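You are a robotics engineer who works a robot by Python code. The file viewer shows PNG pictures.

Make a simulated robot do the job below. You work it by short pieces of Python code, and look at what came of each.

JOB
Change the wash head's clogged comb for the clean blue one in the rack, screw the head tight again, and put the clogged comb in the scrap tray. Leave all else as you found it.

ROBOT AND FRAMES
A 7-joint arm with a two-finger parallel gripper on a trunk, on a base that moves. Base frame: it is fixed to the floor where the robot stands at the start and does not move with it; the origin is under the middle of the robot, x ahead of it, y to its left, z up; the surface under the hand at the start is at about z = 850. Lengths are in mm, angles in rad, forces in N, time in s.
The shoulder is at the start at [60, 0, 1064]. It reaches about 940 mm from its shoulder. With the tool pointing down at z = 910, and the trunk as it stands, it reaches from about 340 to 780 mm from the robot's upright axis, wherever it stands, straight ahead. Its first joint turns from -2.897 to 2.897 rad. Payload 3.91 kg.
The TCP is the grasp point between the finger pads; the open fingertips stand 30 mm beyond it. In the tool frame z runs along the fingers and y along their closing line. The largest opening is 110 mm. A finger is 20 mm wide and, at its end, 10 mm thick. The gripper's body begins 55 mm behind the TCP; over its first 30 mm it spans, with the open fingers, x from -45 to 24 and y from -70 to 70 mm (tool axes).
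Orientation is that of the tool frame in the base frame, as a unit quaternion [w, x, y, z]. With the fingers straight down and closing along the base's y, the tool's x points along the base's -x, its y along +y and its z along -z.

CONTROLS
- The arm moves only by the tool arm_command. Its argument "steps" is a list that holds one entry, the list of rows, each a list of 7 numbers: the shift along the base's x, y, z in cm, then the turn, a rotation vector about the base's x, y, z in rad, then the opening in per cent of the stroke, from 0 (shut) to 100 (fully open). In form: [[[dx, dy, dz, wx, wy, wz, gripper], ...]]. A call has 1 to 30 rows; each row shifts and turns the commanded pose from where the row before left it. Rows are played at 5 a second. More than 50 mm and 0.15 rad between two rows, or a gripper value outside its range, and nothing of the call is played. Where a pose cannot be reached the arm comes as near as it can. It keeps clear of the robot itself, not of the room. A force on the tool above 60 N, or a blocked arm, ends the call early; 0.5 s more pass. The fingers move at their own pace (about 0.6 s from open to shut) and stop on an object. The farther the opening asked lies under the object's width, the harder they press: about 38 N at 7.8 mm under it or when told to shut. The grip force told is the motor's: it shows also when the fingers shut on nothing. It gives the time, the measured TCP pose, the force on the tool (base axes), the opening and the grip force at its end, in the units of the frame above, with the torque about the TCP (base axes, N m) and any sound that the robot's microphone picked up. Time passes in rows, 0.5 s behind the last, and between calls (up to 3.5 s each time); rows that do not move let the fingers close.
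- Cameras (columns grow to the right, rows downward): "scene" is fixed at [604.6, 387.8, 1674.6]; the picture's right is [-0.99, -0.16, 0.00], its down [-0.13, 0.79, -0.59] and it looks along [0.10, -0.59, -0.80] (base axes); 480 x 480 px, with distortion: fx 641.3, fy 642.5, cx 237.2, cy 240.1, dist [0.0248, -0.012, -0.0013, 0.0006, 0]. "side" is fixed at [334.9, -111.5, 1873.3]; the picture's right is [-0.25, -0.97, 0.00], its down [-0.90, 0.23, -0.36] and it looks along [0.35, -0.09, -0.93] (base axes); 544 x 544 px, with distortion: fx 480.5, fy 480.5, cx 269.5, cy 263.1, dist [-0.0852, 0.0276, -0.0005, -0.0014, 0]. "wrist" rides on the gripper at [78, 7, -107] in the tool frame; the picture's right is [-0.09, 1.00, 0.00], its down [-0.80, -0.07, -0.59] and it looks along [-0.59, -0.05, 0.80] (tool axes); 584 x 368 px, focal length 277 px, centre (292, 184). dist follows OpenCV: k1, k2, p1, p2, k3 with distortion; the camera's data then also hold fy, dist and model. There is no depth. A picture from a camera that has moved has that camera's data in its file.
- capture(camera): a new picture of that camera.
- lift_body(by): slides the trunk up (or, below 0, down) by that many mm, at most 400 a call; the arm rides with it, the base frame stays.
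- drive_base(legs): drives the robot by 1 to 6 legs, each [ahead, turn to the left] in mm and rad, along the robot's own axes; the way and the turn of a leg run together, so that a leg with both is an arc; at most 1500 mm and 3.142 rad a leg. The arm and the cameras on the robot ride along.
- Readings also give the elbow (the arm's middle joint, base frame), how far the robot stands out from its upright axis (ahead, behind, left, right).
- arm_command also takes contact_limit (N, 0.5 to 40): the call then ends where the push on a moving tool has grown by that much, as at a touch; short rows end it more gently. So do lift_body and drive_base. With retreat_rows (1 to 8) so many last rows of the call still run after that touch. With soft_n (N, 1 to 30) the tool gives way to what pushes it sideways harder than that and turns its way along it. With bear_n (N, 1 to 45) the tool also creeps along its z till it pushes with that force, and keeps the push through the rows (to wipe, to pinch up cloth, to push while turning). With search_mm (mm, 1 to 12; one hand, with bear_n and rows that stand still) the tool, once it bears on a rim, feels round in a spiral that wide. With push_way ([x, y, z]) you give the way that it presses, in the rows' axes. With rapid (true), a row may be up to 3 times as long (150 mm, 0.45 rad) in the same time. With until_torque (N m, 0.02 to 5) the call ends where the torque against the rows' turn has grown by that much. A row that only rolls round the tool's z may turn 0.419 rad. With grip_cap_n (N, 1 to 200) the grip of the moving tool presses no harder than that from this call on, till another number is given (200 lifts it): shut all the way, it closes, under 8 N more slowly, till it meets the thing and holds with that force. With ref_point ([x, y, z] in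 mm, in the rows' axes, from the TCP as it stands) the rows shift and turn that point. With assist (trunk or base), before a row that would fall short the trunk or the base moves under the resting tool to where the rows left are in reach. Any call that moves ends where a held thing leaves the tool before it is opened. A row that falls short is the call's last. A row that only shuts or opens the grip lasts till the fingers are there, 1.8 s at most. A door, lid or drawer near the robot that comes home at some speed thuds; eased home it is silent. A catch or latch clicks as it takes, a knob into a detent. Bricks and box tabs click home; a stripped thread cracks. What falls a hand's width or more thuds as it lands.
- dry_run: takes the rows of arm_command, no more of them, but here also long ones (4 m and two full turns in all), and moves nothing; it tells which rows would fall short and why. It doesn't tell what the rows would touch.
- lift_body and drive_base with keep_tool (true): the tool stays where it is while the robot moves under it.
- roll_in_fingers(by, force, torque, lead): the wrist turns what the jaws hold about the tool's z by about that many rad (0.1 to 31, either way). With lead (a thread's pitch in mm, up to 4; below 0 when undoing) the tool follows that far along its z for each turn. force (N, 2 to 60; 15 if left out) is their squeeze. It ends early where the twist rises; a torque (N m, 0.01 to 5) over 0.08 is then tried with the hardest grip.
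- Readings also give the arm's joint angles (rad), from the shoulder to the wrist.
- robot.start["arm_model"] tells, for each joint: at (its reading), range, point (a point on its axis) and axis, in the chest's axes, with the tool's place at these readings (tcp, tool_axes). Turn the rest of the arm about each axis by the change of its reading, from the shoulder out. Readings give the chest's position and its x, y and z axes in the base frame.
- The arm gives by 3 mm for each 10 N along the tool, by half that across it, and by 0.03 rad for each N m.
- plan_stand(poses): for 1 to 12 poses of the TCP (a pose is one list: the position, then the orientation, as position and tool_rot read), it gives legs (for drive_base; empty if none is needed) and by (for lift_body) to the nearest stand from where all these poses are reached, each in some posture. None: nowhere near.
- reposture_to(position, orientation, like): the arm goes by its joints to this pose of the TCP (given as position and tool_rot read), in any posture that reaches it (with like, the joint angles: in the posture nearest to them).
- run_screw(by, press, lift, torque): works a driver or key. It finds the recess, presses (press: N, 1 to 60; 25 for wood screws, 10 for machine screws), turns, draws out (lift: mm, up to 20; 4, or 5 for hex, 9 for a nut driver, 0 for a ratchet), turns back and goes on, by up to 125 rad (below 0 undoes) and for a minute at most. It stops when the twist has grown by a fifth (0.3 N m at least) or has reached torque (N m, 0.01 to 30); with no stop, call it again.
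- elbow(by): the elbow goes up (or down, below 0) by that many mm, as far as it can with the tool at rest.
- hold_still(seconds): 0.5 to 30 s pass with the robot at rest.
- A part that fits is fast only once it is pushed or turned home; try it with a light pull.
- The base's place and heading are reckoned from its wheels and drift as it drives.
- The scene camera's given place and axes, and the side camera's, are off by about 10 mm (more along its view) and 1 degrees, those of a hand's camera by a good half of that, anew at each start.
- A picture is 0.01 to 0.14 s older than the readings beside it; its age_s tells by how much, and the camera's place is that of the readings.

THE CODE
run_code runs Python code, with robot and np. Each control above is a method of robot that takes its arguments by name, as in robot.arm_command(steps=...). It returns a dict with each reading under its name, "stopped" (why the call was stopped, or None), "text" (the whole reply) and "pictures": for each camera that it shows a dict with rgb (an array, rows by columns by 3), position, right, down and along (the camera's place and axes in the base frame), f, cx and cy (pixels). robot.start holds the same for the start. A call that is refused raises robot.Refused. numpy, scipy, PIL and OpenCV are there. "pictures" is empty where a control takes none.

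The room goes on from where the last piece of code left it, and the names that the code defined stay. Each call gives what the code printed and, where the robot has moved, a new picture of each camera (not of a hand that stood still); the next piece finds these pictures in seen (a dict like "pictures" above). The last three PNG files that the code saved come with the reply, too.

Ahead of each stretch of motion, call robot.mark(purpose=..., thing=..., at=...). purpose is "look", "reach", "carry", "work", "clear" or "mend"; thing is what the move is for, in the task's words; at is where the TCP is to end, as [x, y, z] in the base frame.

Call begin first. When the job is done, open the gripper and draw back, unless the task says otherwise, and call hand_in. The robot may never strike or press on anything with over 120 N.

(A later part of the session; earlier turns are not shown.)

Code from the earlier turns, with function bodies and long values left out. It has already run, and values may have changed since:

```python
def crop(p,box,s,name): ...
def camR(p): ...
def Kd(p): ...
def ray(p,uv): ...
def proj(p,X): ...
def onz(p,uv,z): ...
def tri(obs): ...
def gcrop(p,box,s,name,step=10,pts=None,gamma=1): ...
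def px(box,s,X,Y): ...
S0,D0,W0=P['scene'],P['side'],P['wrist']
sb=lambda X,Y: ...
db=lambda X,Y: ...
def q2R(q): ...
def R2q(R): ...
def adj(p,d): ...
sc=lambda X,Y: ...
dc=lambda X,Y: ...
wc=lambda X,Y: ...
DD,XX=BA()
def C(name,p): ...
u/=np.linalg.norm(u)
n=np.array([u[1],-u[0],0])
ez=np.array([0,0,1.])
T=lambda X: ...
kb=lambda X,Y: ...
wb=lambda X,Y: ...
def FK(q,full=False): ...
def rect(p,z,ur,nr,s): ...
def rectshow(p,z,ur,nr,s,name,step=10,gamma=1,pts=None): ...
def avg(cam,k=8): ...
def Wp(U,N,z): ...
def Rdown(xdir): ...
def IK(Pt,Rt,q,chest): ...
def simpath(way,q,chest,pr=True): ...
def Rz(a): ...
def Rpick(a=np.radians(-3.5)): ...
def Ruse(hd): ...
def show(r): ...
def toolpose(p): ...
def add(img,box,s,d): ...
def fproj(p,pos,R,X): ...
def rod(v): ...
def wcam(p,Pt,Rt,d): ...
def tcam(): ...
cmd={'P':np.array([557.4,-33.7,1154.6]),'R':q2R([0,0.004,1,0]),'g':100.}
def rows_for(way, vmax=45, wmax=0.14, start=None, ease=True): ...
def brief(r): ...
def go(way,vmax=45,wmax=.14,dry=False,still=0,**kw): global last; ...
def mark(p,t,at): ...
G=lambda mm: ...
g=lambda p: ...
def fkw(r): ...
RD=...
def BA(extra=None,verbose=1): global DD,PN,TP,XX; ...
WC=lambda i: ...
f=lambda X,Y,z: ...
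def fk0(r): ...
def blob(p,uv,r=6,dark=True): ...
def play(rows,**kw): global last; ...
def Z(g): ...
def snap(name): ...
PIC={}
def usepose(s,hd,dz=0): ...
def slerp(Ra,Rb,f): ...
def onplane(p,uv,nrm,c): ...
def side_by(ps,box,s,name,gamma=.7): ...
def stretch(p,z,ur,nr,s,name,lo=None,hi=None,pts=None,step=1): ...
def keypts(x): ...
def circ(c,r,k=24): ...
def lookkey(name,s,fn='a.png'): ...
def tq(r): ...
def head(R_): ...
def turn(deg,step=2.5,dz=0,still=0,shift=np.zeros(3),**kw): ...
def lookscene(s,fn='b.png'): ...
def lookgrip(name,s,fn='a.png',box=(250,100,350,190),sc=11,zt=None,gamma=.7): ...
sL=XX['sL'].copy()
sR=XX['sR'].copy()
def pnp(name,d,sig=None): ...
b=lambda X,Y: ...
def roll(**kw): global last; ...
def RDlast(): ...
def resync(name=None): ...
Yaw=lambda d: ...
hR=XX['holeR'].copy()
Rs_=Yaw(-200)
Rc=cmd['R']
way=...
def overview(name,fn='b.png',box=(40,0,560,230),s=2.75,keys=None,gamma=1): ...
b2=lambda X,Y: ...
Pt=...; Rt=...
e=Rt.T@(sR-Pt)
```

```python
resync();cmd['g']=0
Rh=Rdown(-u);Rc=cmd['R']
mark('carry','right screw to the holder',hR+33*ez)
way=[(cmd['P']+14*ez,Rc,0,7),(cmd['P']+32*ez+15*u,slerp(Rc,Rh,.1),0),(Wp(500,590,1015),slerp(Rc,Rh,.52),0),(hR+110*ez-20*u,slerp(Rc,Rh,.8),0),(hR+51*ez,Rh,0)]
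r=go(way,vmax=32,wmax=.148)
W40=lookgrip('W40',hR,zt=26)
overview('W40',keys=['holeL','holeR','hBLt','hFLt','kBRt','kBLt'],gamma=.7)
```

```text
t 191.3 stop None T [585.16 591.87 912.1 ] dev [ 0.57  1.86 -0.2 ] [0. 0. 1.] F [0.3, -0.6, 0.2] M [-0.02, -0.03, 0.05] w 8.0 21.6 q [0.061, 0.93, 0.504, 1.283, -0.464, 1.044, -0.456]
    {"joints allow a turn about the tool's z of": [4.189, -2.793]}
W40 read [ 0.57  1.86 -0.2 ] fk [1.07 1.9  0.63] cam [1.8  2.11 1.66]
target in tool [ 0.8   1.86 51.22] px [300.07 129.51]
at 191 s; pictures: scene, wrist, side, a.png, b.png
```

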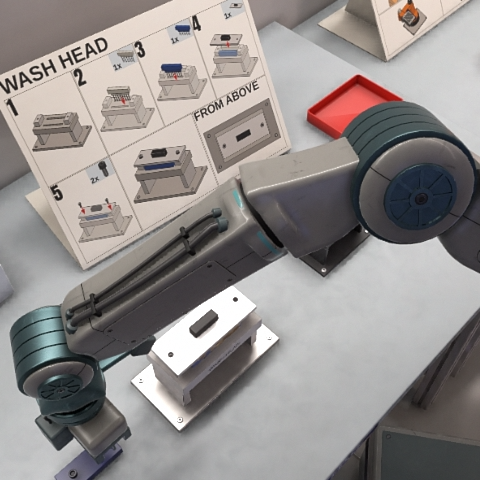

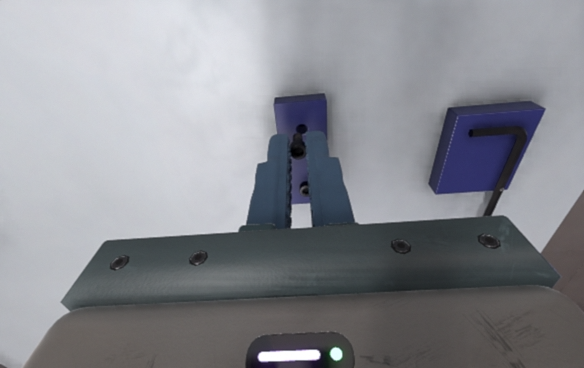

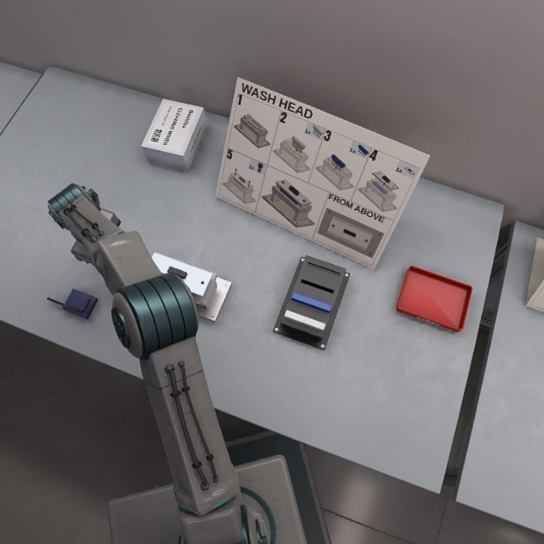

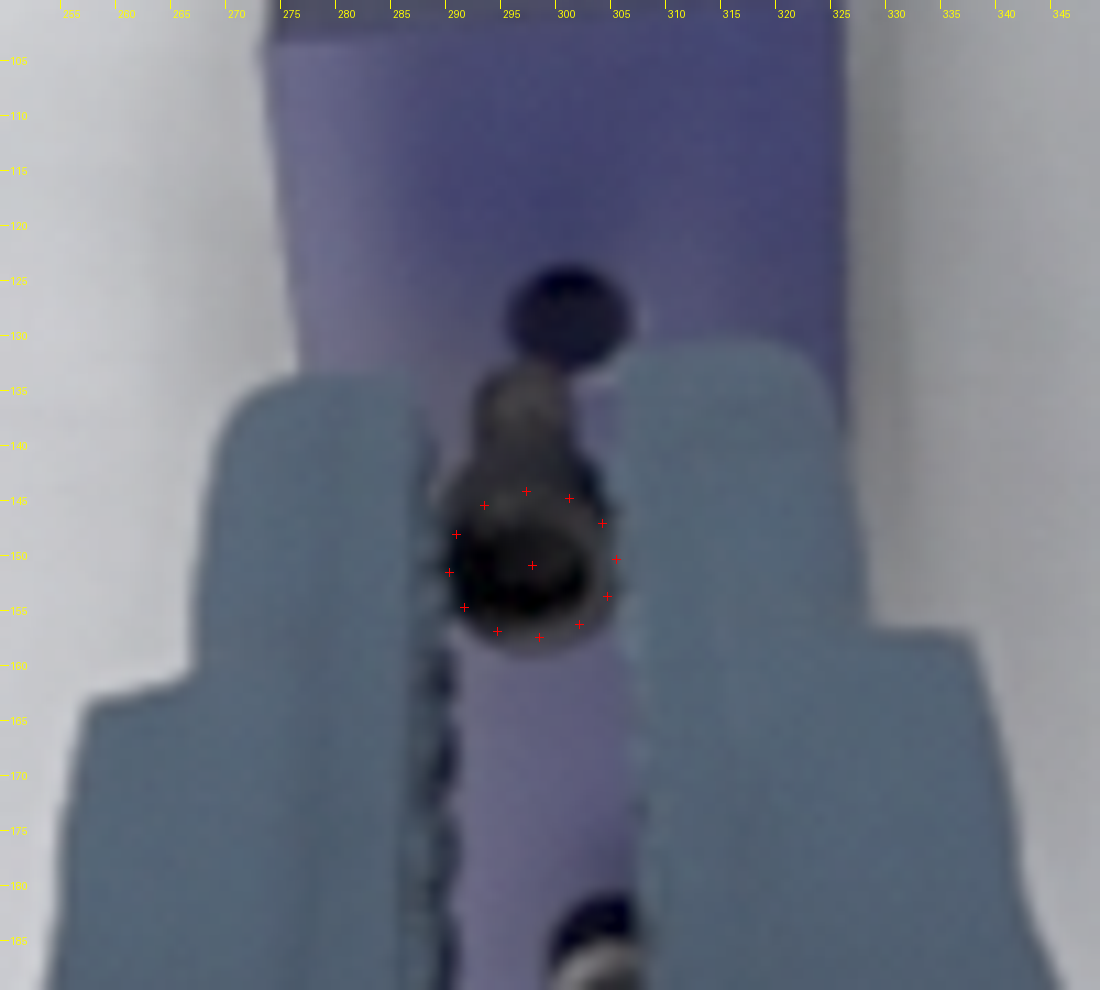

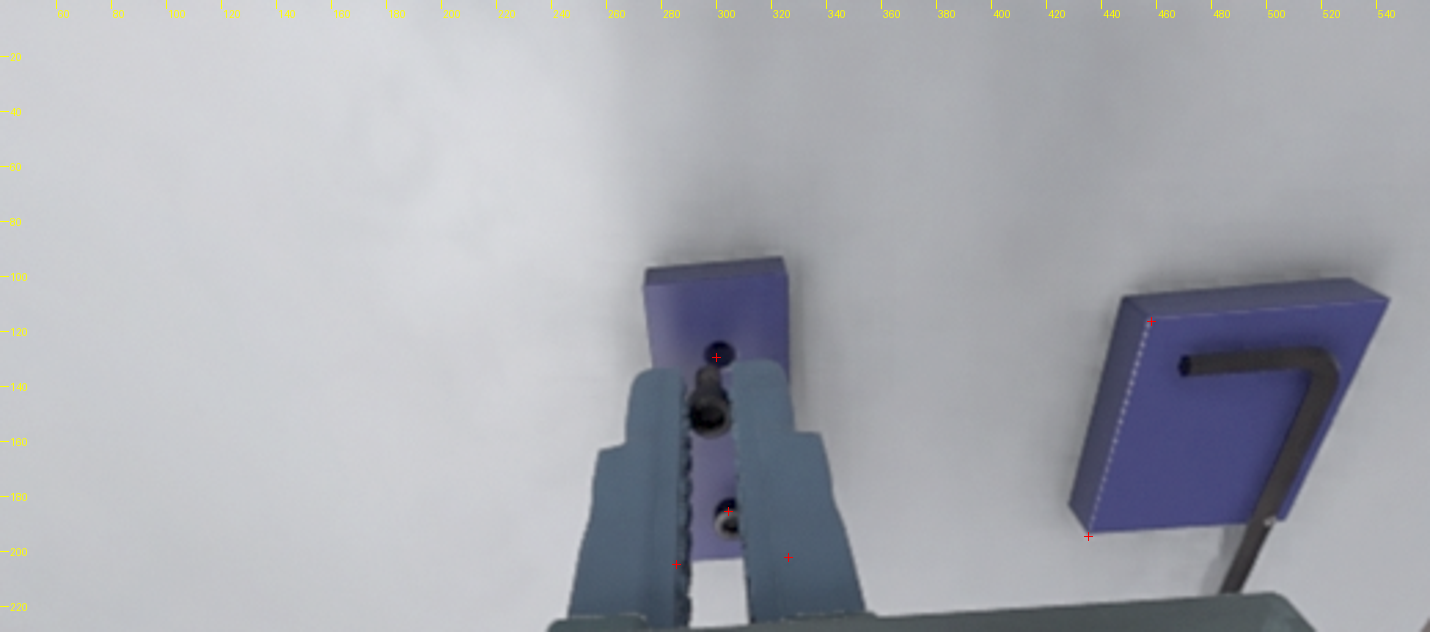

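```python
Pt,Rt=pnp('W40',{'holeR':b(570,318),'kBLt':b2(1089,533),'kBRt':b2(1149,319),'kFRt':b2(1390,299)})
e=Rt.T@(hR-Pt);print(e)
P1=cmd['P']+Rt@np.array([e[0]+.2,e[1]-.2,0])
r=go([(P1-3*ez,cmd['R'],0,3),(P1-20*ez,cmd['R'],0,2.5)],contact_limit=3)
W41=lookgrip('W41',hR,zt=26)
```

```text
pnp [-0.16  0.67  1.67] [-0.19  0.24 -0.61] res [-0.2  0.1 -0.3  0.   0.6 -0.1 -0.1  0. ]
[ 0.62  2.52 52.88]
t 192.8 stop stopped in row 5: the force on the tool changed by as much as was asked; the commanded pose now lies on the row's line, as far along as the tool got T [583.45 588.79 905.5 ] dev [0. 0. 0.] [0. 0. 0.] F [0.9, -0.1, 1.0] M [0.01, -0.01, 0.0] w 8.0 20.8 q [0.061, 0.929, 0.501, 1.309, -0.466, 1.019, -0.45]
    {"joints allow a turn about the tool's z of": [4.189, -2.793], 'stopped in row 5': "the force on the tool changed by as much as was asked; the commanded pose now lies on the row's line, as far along as the tool got"}
W41 read [0. 0. 0.] fk [ 0.7  -1.49  0.14] cam [-0.39 -1.66  2.32]
target in tool [-0.74 -1.99 44.27] px [294.25 137.3 ]
at 193 s; pictures: scene, wrist, side, a.png
```

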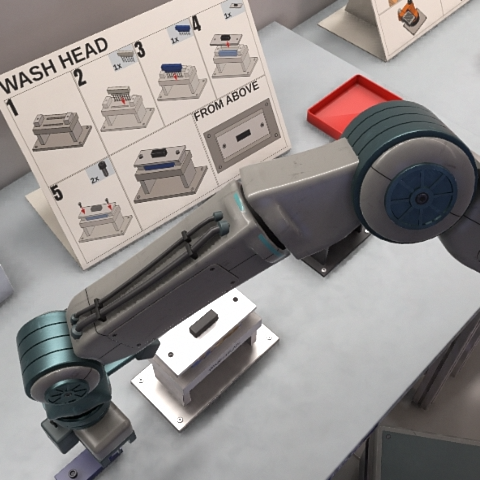

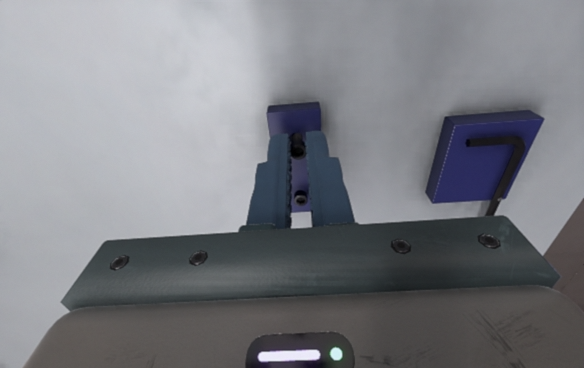

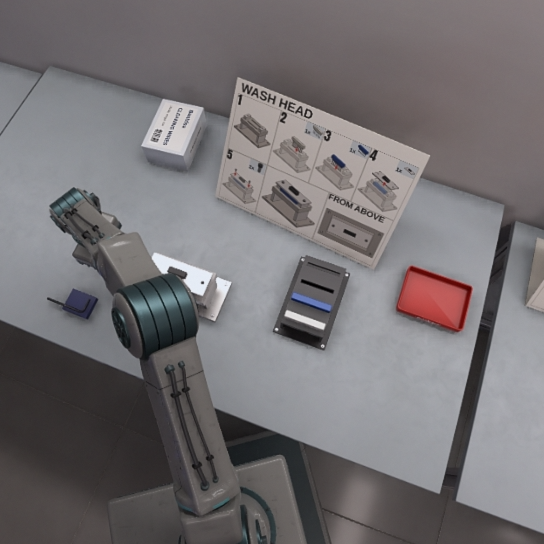

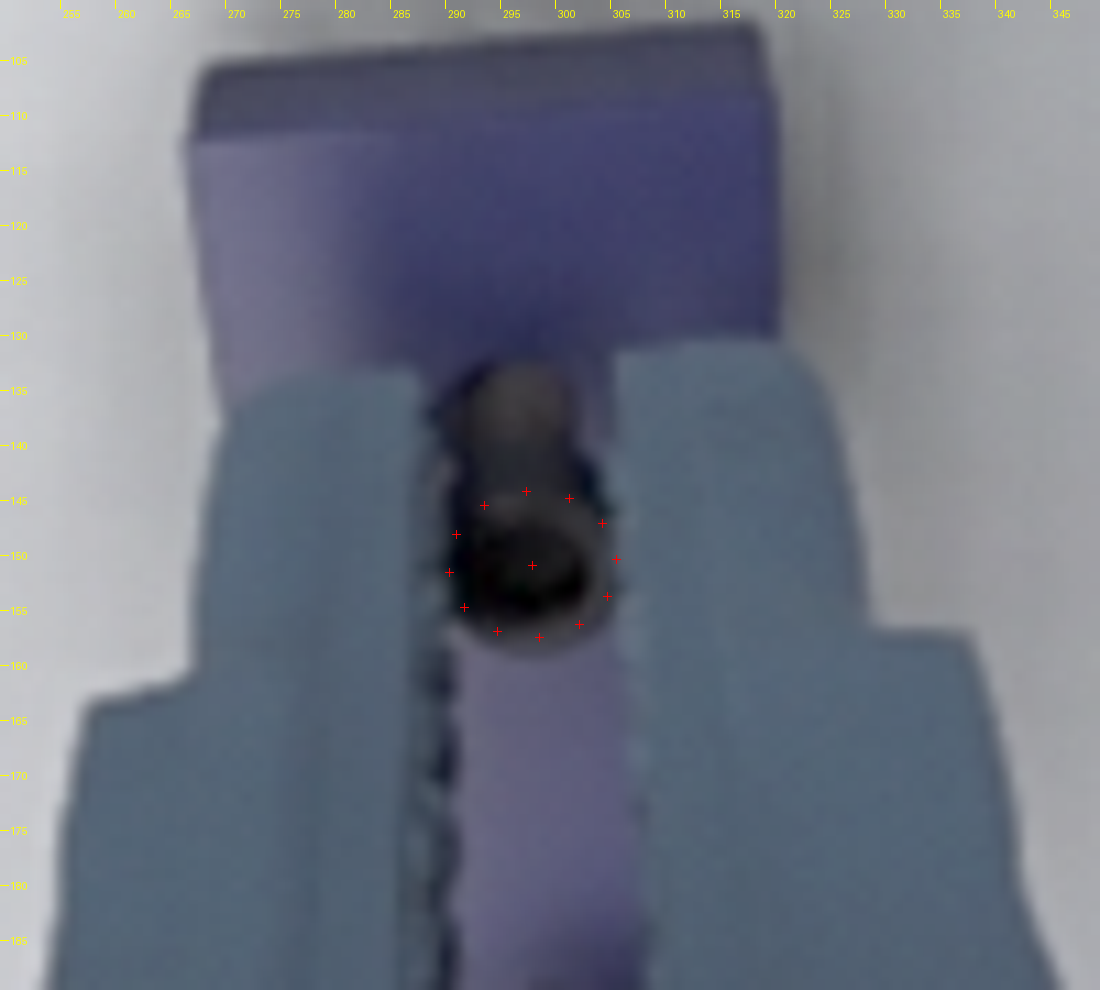

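```python
P1=cmd['P']+cmd['R']@np.array([-.3,-1.4,0])
r=go([(P1+.2*ez,cmd['R'],0,1),(P1-13*ez,cmd['R'],0,2)],contact_limit=3.5)
W42=lookgrip('W42',hR,zt=26)
```

```text
t 195.1 stop None T [582.79 588.03 895.  ] dev [-0.97 -2.15  2.5 ] [0. 0. 0.] F [0.3, 0.2, 2.3] M [0.01, 0.02, 0.03] w 8.0 21.6 q [0.058, 0.948, 0.492, 1.309, -0.473, 1.002, -0.447]
    {"joints allow a turn about the tool's z of": [4.189, -2.793]}
W42 read [-0.97 -2.15  2.5 ] fk [-0.62 -1.26  0.48] cam [ 0.73 -2.21  3.4 ]
target in tool [-1.64 -1.55 32.69] px [295.29 147.84]
at 195 s; pictures: scene, wrist, side, a.png
```

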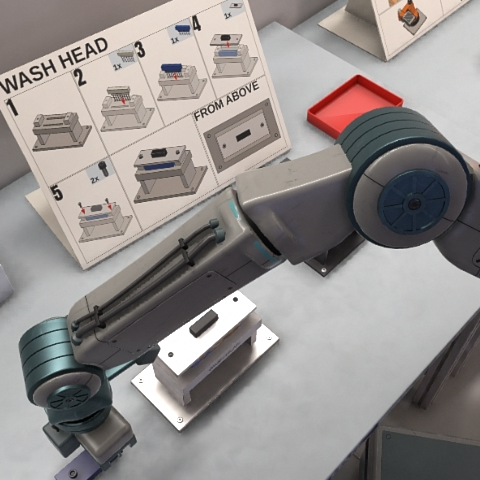

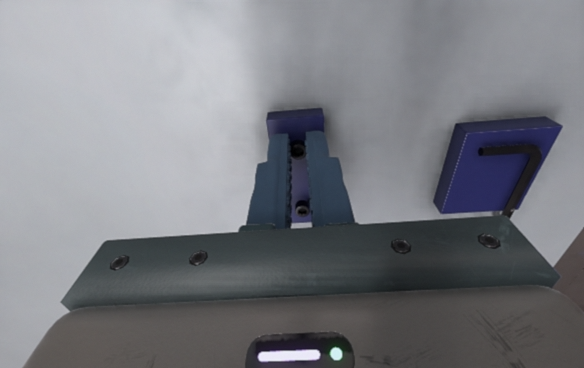

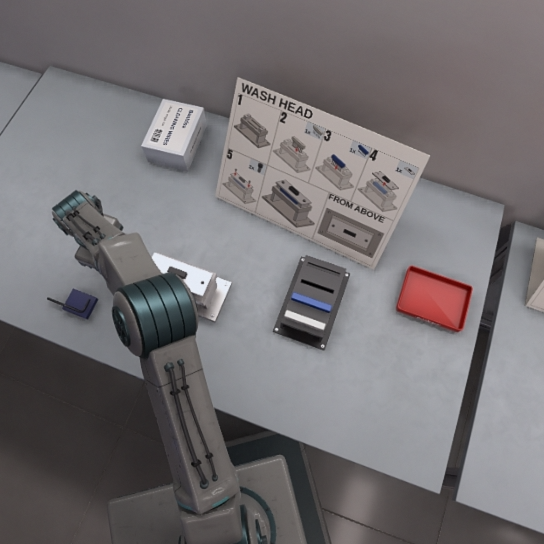

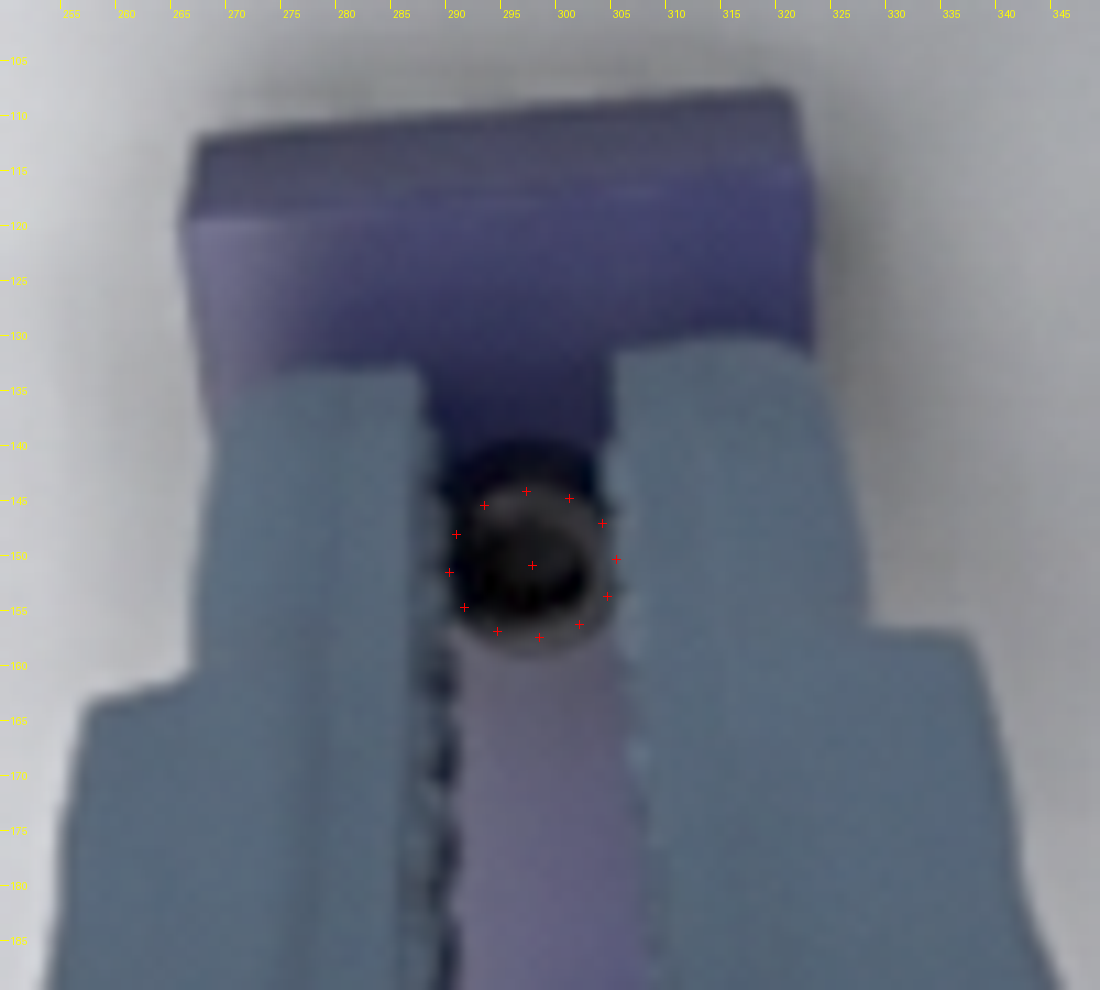

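```python
cmd['P']=cmd['P']+Wp(-.6,-1.3,.7)
HOLDR=dict(cmd)
mark('clear','right screw',cmd['P']+15*ez)
r=play([Z(G(17))]);W43=snap('W43')
hu=(sL-sR);hu[2]=0;hu/=np.linalg.norm(hu);print(np.degrees(np.arctan2(hu@n,hu@u)))
Rk=Rdown(-hu);Kn=(sL+sR)/2;Kn[2]=959.8
mark('reach','cover by its knob',Kn+19*ez)
way=[(cmd['P']+16*ez,Rk,G(17),16),(Wp(550,590,980),Rk,G(22)),(Wp(490,590,1008),Rk,G(24)),(Kn+42*ez+15*u,Rk,G(24)),(Kn+34*ez,Rk,G(24),15)]
r=go(way,vmax=42)
W44=lookgrip('W44',Kn,box=(230,20,370,200),sc=6)
overview('W44',keys=['covFL','covFR','covBR','covBL','knFR','knBR','bFR','bBR'],gamma=1)
```

```text
t 195.7 stop None T [583.43 588.07 892.5 ] dev [ 0.27 -0.82 -0.7 ] [0. 0. 0.] F [0.1, 1.6, -0.9] M [-0.01, -0.03, 0.03] w 17.3 0.1 q [0.056, 0.948, 0.492, 1.309, -0.473, 1.0, -0.447]
    {'mean force': [0.13, -0.11, 0.57], "joints allow a turn about the tool's z of": [4.189, -2.793]}
W43 read [ 0.27 -0.82 -0.7 ] fk [ 1.19 -0.71 -0.22] cam [ 0.44 -1.01  0.22]
0.1782796269000308
t 198.0 stop None T [406.25 591.67 994.5 ] dev [-0.07  2.5   0.7 ] [-2.  4. -3.] F [-0.1, -0.9, -0.2] M [-0.03, -0.02, -0.02] w 23.7 0.1 q [0.426, 0.541, 0.552, 1.745, -0.339, 0.953, -0.693]
    {"joints allow a turn about the tool's z of": [4.887, -2.793]}
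W44 read [-0.07  2.5   0.7 ] fk [1.06 2.58 0.49] cam [0.64 2.25 2.21]
target in tool [ 0.44  2.5  34.6 ] px [301.9  142.54]
at 198 s; pictures: scene, wrist, side, a.png, b.png
```

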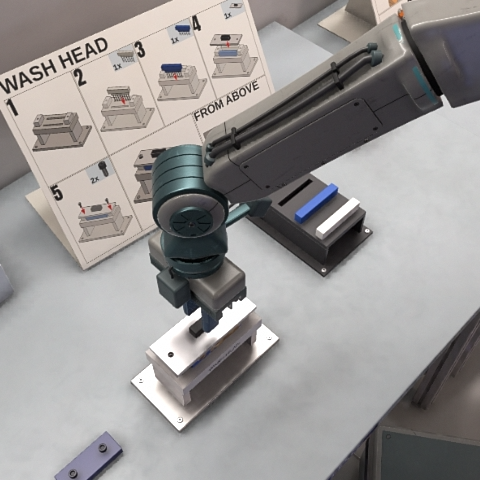

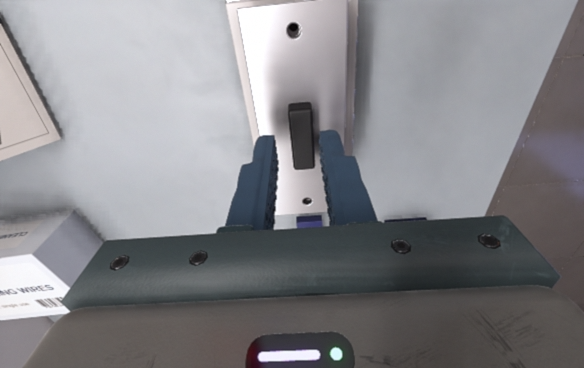

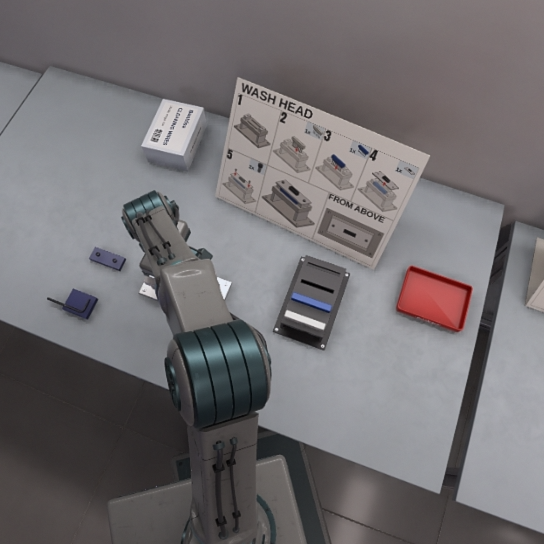

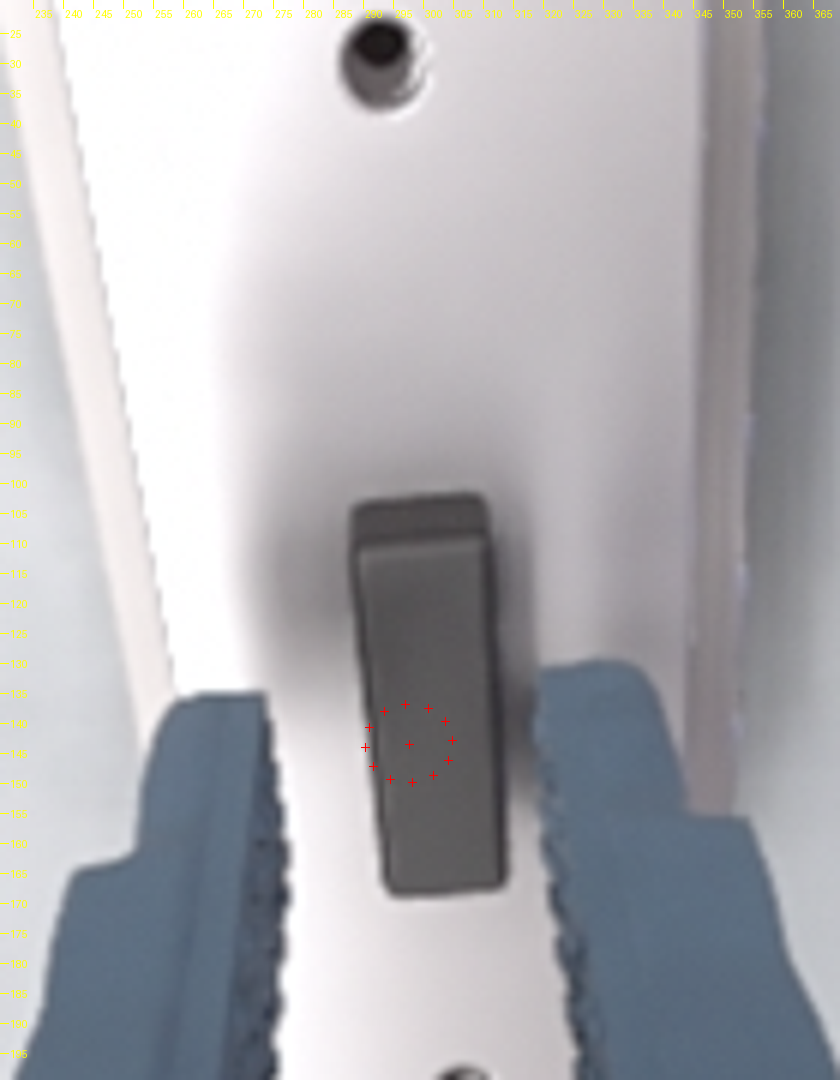

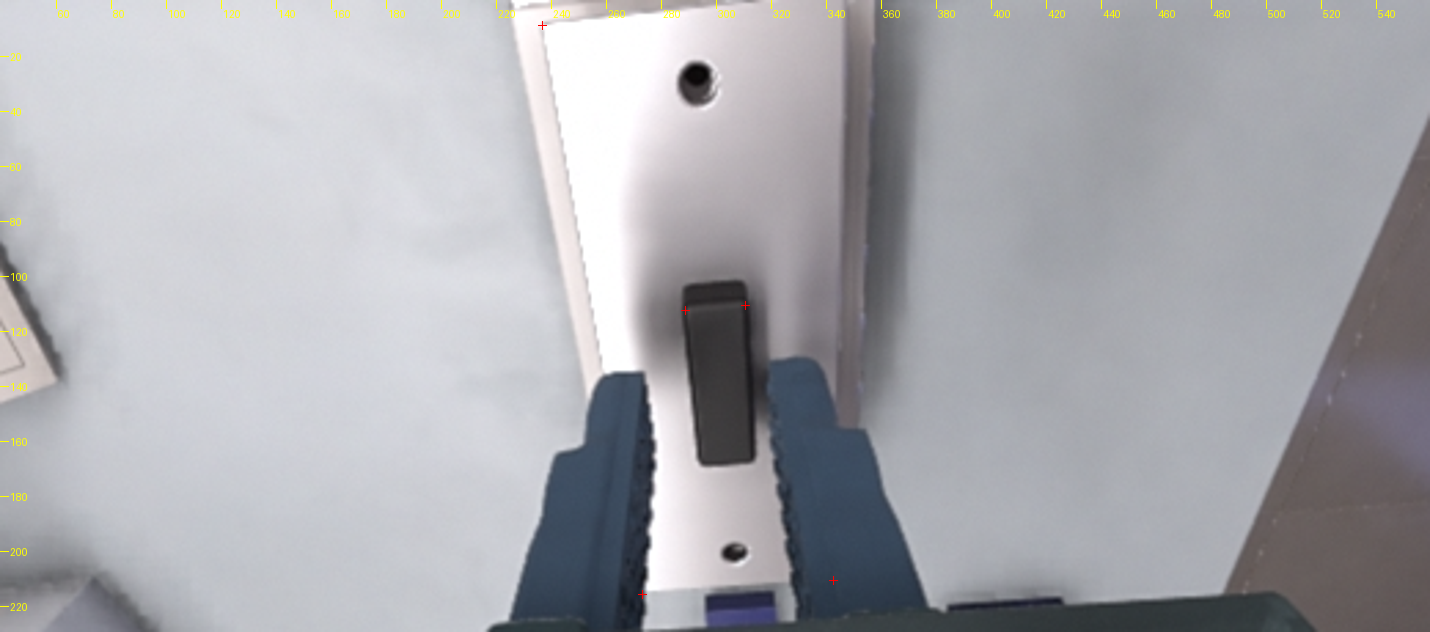

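```python
r=go([(cmd['P']+Rk@np.array([1,1.6,15]),Rk,G(19),6)])
W45=snap('W45')
r=play([Z(0)],grip_cap_n=28)
W46=snap('W46');COVER=dict(cmd)
Pc=Wp(406,462,884)
mark('carry','cover to the table',Pc)
r=go([(cmd['P']+12*ez,Rk,0,4)],still=2)
W47=snap('W47')
side_by([W45,W46,W47],(215,0,380,230),3,'a.png',gamma=1)
gcrop(avg('scene',2),(110,260,290,440),6,'b.png')
```

```text
t 199.0 stop None T [405.14 587.19 978.5 ] dev [-0.19 -0.39 -0.3 ] [-2.  4. -3.] F [-0.7, 0.1, -0.4] M [-0.04, 0.01, -0.03] w 20.5 0.0 q [0.417, 0.555, 0.539, 1.777, -0.351, 0.909, -0.677]
    {"joints allow a turn about the tool's z of": [4.887, -2.967]}
W45 read [-0.19 -0.39 -0.3 ] fk [ 0.51 -0.21 -1.57] cam [ 1.92 -0.67 -0.12]
t 199.7 stop None T [405.12 587.33 979.  ] dev [-0.22 -0.25  0.2 ] [-2.  4. -3.] F [0.1, -0.4, 0.9] M [0.03, -0.03, 0.02] w 13.2 24.3 q [0.419, 0.555, 0.541, 1.775, -0.351, 0.909, -0.677]
    {'mean force': [-0.28, 0.03, 0.35], "joints allow a turn about the tool's z of": [4.887, -2.967]}
W46 read [-0.22 -0.25  0.2 ] fk [ 0.84  0.58 -0.79] cam [ 1.95 -0.61  0.36]
t 201.2 stop None T [406.29 588.45 990.3 ] dev [ 0.96  0.88 -0.5 ] [-2.  4. -3.] F [-0.4, -0.2, -0.6] M [0.02, -0.01, -0.02] w 13.2 23.8 q [0.422, 0.539, 0.546, 1.759, -0.339, 0.941, -0.688]
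    {'mean force': [-0.09, 0.35, -0.49], "joints allow a turn about the tool's z of": [4.887, -2.967]}
W47 read [ 0.96  0.88 -0.5 ] fk [ 0.84  1.4  -0.25] cam [2.48 1.62 0.79]
at 201 s; pictures: scene, wrist, side, a.png, b.png
```

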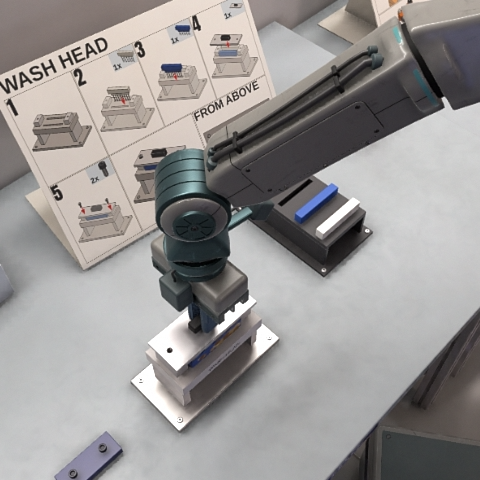

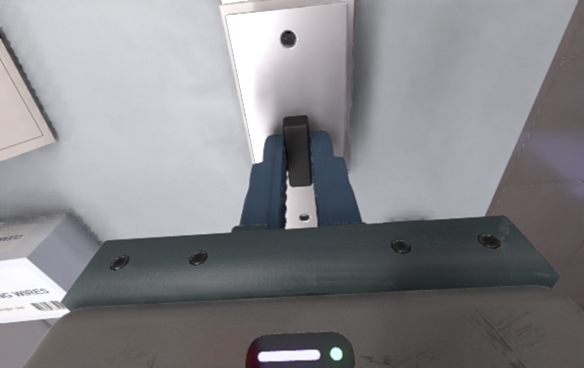

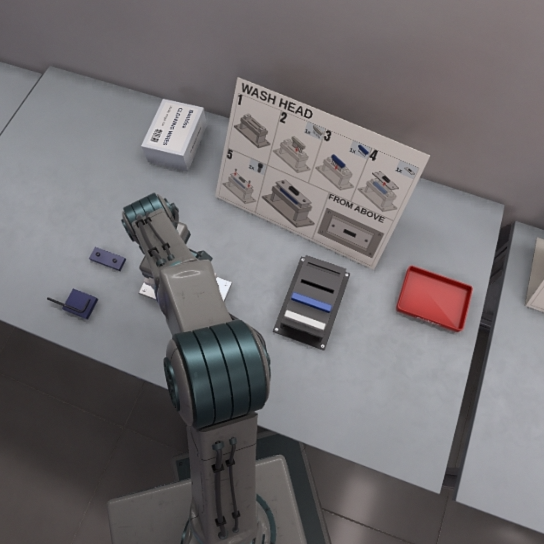

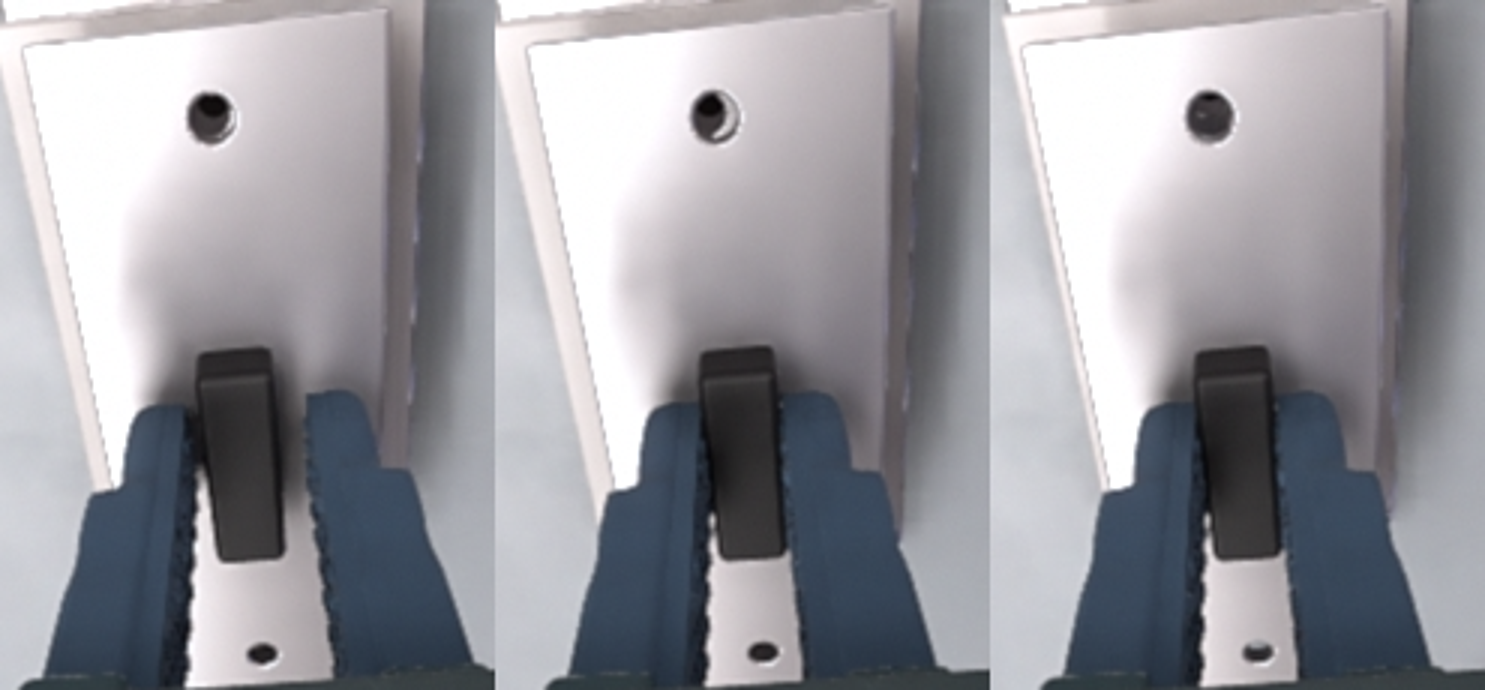

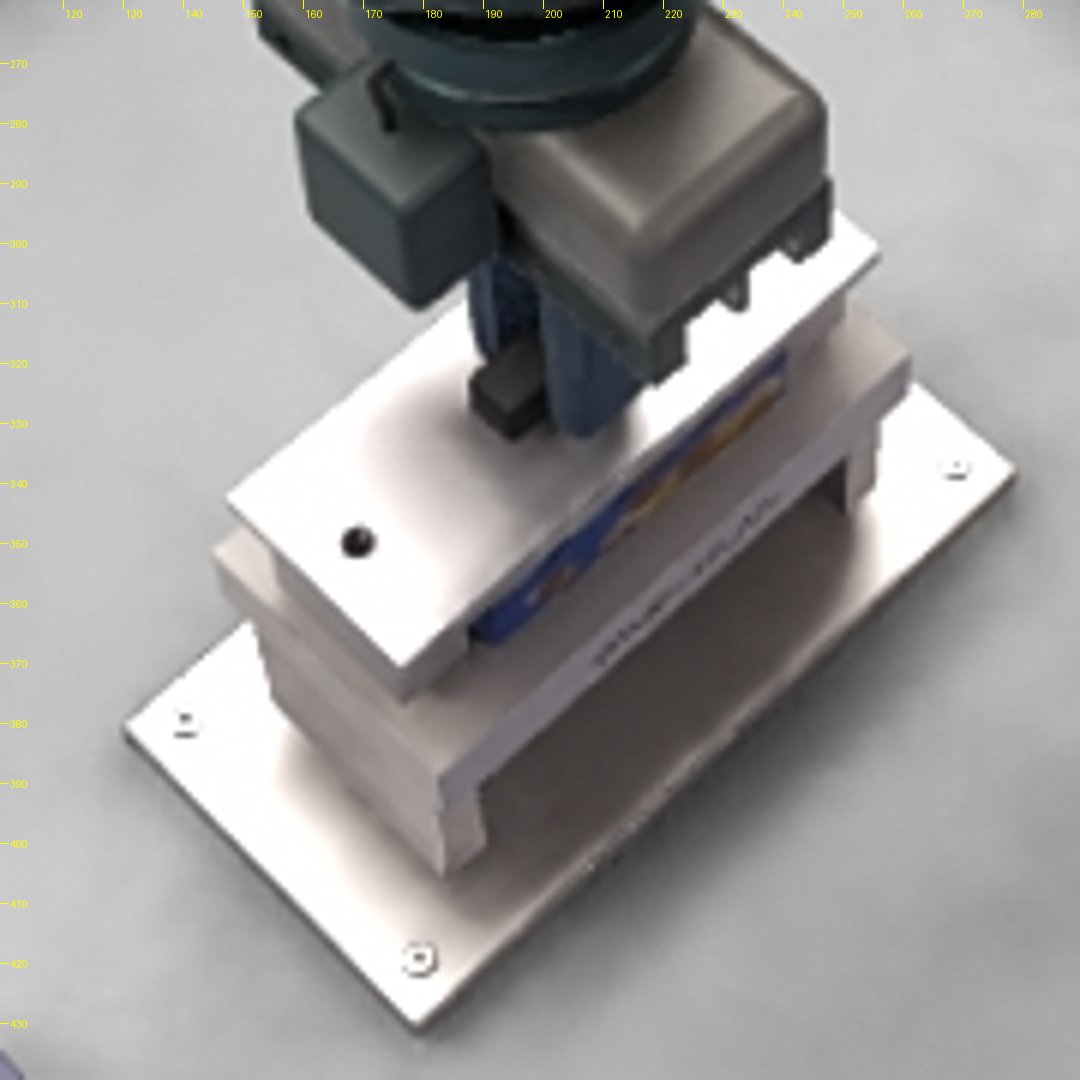

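```python
r=go([(Wp(406,560,997),Rk,0),(Wp(406,505,990),Rk,0),(Wp(406,470,945),Rk,0),(Wp(406,462,894),Rk,0)],vmax=30)
r=go([(cmd['P']-13*ez,Rk,0,2)],contact_limit=3)
W48=snap('W48')
S48=avg('scene',3);gcrop(S48,(110,260,290,440),6,'b.png')
gcrop(W48,(0,0,400,240),3.5,'a.png',20)
```

```text
t 203.1 stop None T [406.56 461.47 892.7 ] dev [ 0.56 -0.53 -1.3 ] [-2.  4. -3.] F [-0.1, 0.6, -1.4] M [-0.01, 0.0, -0.02] w 13.2 23.5 q [0.253, 0.522, 0.49, 2.162, -0.457, 0.56, -0.375]
    {"joints allow a turn about the tool's z of": [4.887, -3.316]}
t 204.8 stop stopped in row 6: the force on the tool changed by as much as was asked; the commanded pose now lies on the row's line, as far along as the tool got T [406.61 462.91 887.  ] dev [0. 0. 0.] [0. 0. 0.] F [-0.1, -0.6, 0.4] M [0.06, -0.08, -0.02] w 13.2 24.0 q [0.243, 0.534, 0.478, 2.164, -0.469, 0.545, -0.367]
    {"joints allow a turn about the tool's z of": [4.887, -3.316], 'stopped in row 6': "the force on the tool changed by as much as was asked; the commanded pose now lies on the row's line, as far along as the tool got"}
W48 read [0. 0. 0.] fk [-0.61  0.24  0.15] cam [ 0.42 -0.48  1.14]
at 205 s; pictures: scene, wrist, side, b.png, a.png
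```

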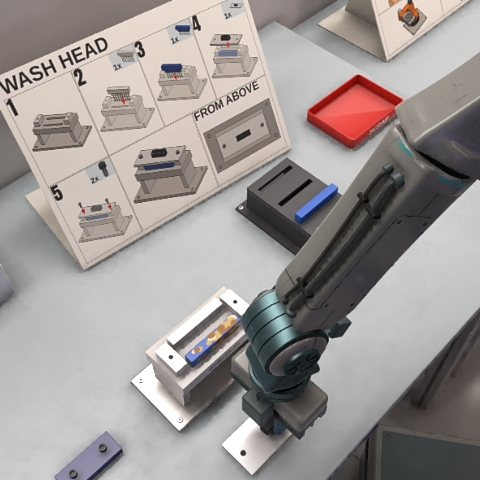

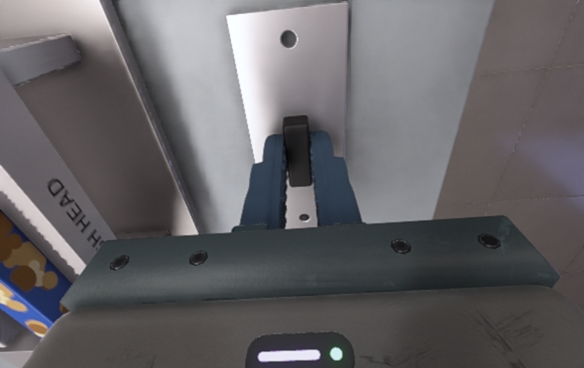

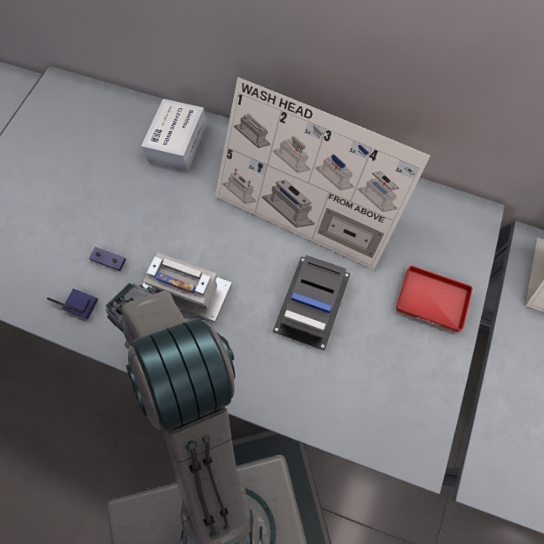

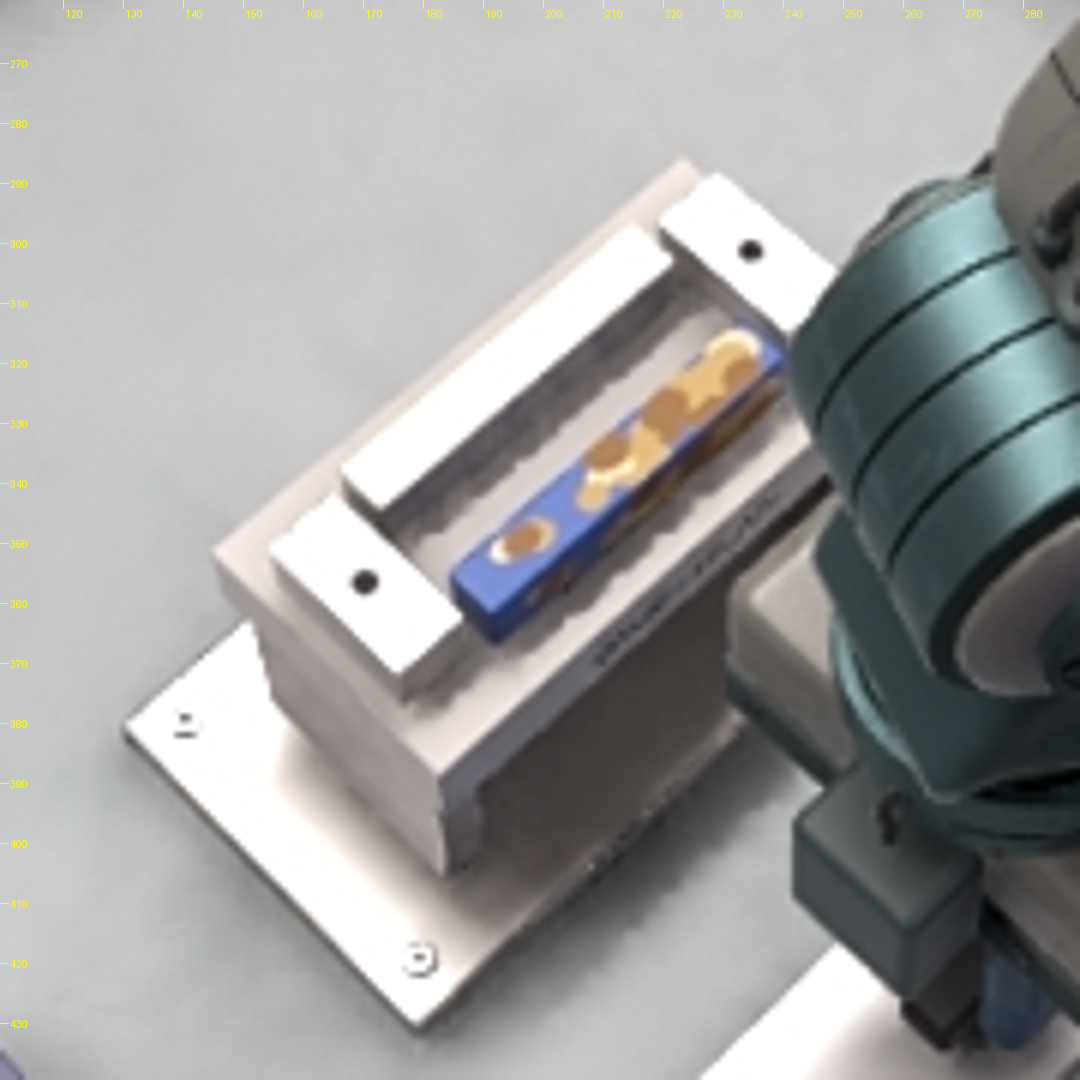

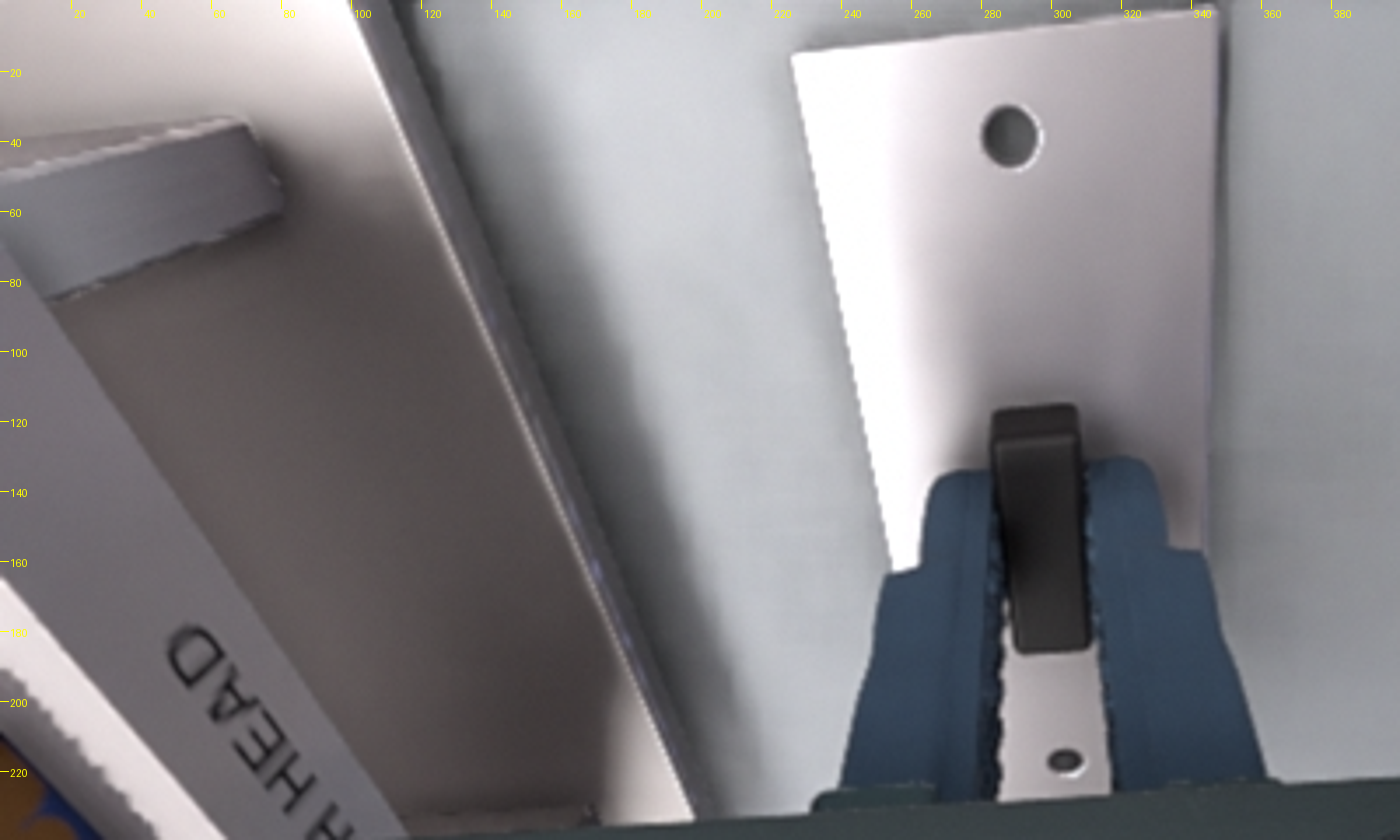

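```python
Sc=C('scene',S48);f=lambda X,Y,z:T(onz(Sc,px((110,260),6,X,Y),z))
for z in(940,942,944):print(z,f(365,582,z),f(751,250,z))
for nm,xy in dict(BL=(451,577),FL=(490,613),BR=(745,322),FR=(785,357),wFL=(381,512),wBL=(341,471),wFR=(673,262),wBR=(633,224),pFL=(401,676),pFR=(462,620),pBL=(270,548)).items():print(nm,f(*xy,941.5))
print([f(494,646,z) for z in(926,928,930)],[f(440,773,z) for z in(926,928,930)],f(213,551,928))
Sc0=C('scene',S0);f0=lambda X,Y,z:T(onz(Sc0,sc(X,Y),z))
print('rack',[f0(407,818,z) for z in(904,906,908)],[T(XX[k]) for k in('blFL','blBL','blFR','blBR')])
for xy in[(290,716),(305,731),(447,594),(463,607),(191,648),(197,654),(350,528),(365,539)]:print(f0(*xy,906))
```

```text
940 [462.21 589.81 940.  ] [350.08 589.55 940.  ]
942 [462.77 588.93 942.  ] [350.95 588.68 942.  ]
944 [463.33 588.06 944.  ] [351.82 587.8  944.  ]
BL [449.49 577.46 941.5 ]
FL [449.35 565.85 941.5 ]
BR [364.42 577.1  941.5 ]
FR [364.51 564.97 941.5 ]
wFL [449.66 598.74 941.5 ]
wBL [449.16 611.8  941.5 ]
wFR [364.78 598.78 941.5 ]
wBR [364.16 611.89 941.5 ]
pFL [471.41 568.4  941.5 ]
pFR [454.42 568.75 941.5 ]
pBL [471.25 608.84 941.5 ]
[array([449.26, 566.04, 926.  ]), array([449.84, 565.25, 928.  ]), array([450.42, 564.46, 930.  ])] [array([475.99, 553.29, 926.  ]), array([476.49, 552.53, 928.  ]), array([477.  , 551.78, 930.  ])] [476.52 623.09 928.  ]
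rack [array([167.66, 631.  , 904.  ]), array([168.97, 630.06, 906.  ]), array([170.28, 629.11, 908.  ])] [array([170.59, 630.32, 919.66]), array([169.8 , 643.34, 919.73]), array([ 85.19, 629.91, 919.62]), array([ 84.97, 643.51, 919.77])]
[164.13 681.97 906.  ]
[165.33 674.66 906.  ]
[ 92.1  680.81 906.  ]
[ 92.74 673.61 906.  ]
[165.38 722.71 906.  ]
[165.87 719.67 906.  ]
[ 92.32 721.75 906.  ]
[ 92.55 715.09 906.  ]
at 205 s; pictures: none, as the robot has not moved
```

```python
cmd['R']=Rk;cmd['P']=Wp(406,462,887);COVT=dict(cmd)
mark('clear','cover',cmd['P']+20*ez)
r=play([Z(G(22))]);W49=snap('W49')
Cb=Wp(406.8,571.3,941.5)
mark('reach','clogged comb',Cb+19*ez)
r=go([(cmd['P']+18*ez,Rk,G(22),18),(Wp(406,485,965),Rk,G(22)),(Wp(406,535,988),Rk,G(22)),(Cb+42*ez-6*n,Rk,G(22)),(Cb+35*ez-1*n,Rk,G(22),12)],vmax=40)
W50=lookgrip('W50',Cb,box=(200,0,380,230),sc=5)
print(proj(wcam(W50,*RD['W50'],DD['wrist']),[Wp(350.5,589,942),Wp(462.5,589.3,942)]))
```

```text
t 205.3 stop None T [406.69 462.85 886.9 ] dev [ 0.69  0.85 -0.1 ] [-1.  2. -3.] F [0.4, -0.2, -0.1] M [0.02, 0.01, 0.0] w 22.3 0.0 q [0.243, 0.534, 0.478, 2.164, -0.469, 0.543, -0.365]
    {'mean force': [0.06, 0.3, 0.41], "joints allow a turn about the tool's z of": [4.887, -3.316]}
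W49 read [ 0.69  0.85 -0.1 ] fk [0.38 1.3  0.15] cam [1.04 0.44 1.05]
t 207.1 stop None T [408.88 572.97 978.2 ] dev [2.08 2.67 1.7 ] [ 2.  5. -3.] F [0.4, 0.5, 0.3] M [0.01, 0.01, 0.01] w 22.3 0.0 q [0.41, 0.532, 0.548, 1.817, -0.346, 0.89, -0.656]
    {"joints allow a turn about the tool's z of": [4.887, -2.967]}
W50 read [2.08 2.67 1.7 ] fk [1.94 2.25 0.99] cam [2.82 1.38 2.62]
target in tool [ 1.99  1.35 36.35] px [299.66 138.9 ]
[[252.24  34.03]
 [280.36 212.28]]
at 207 s; pictures: scene, wrist, side, a.png
```

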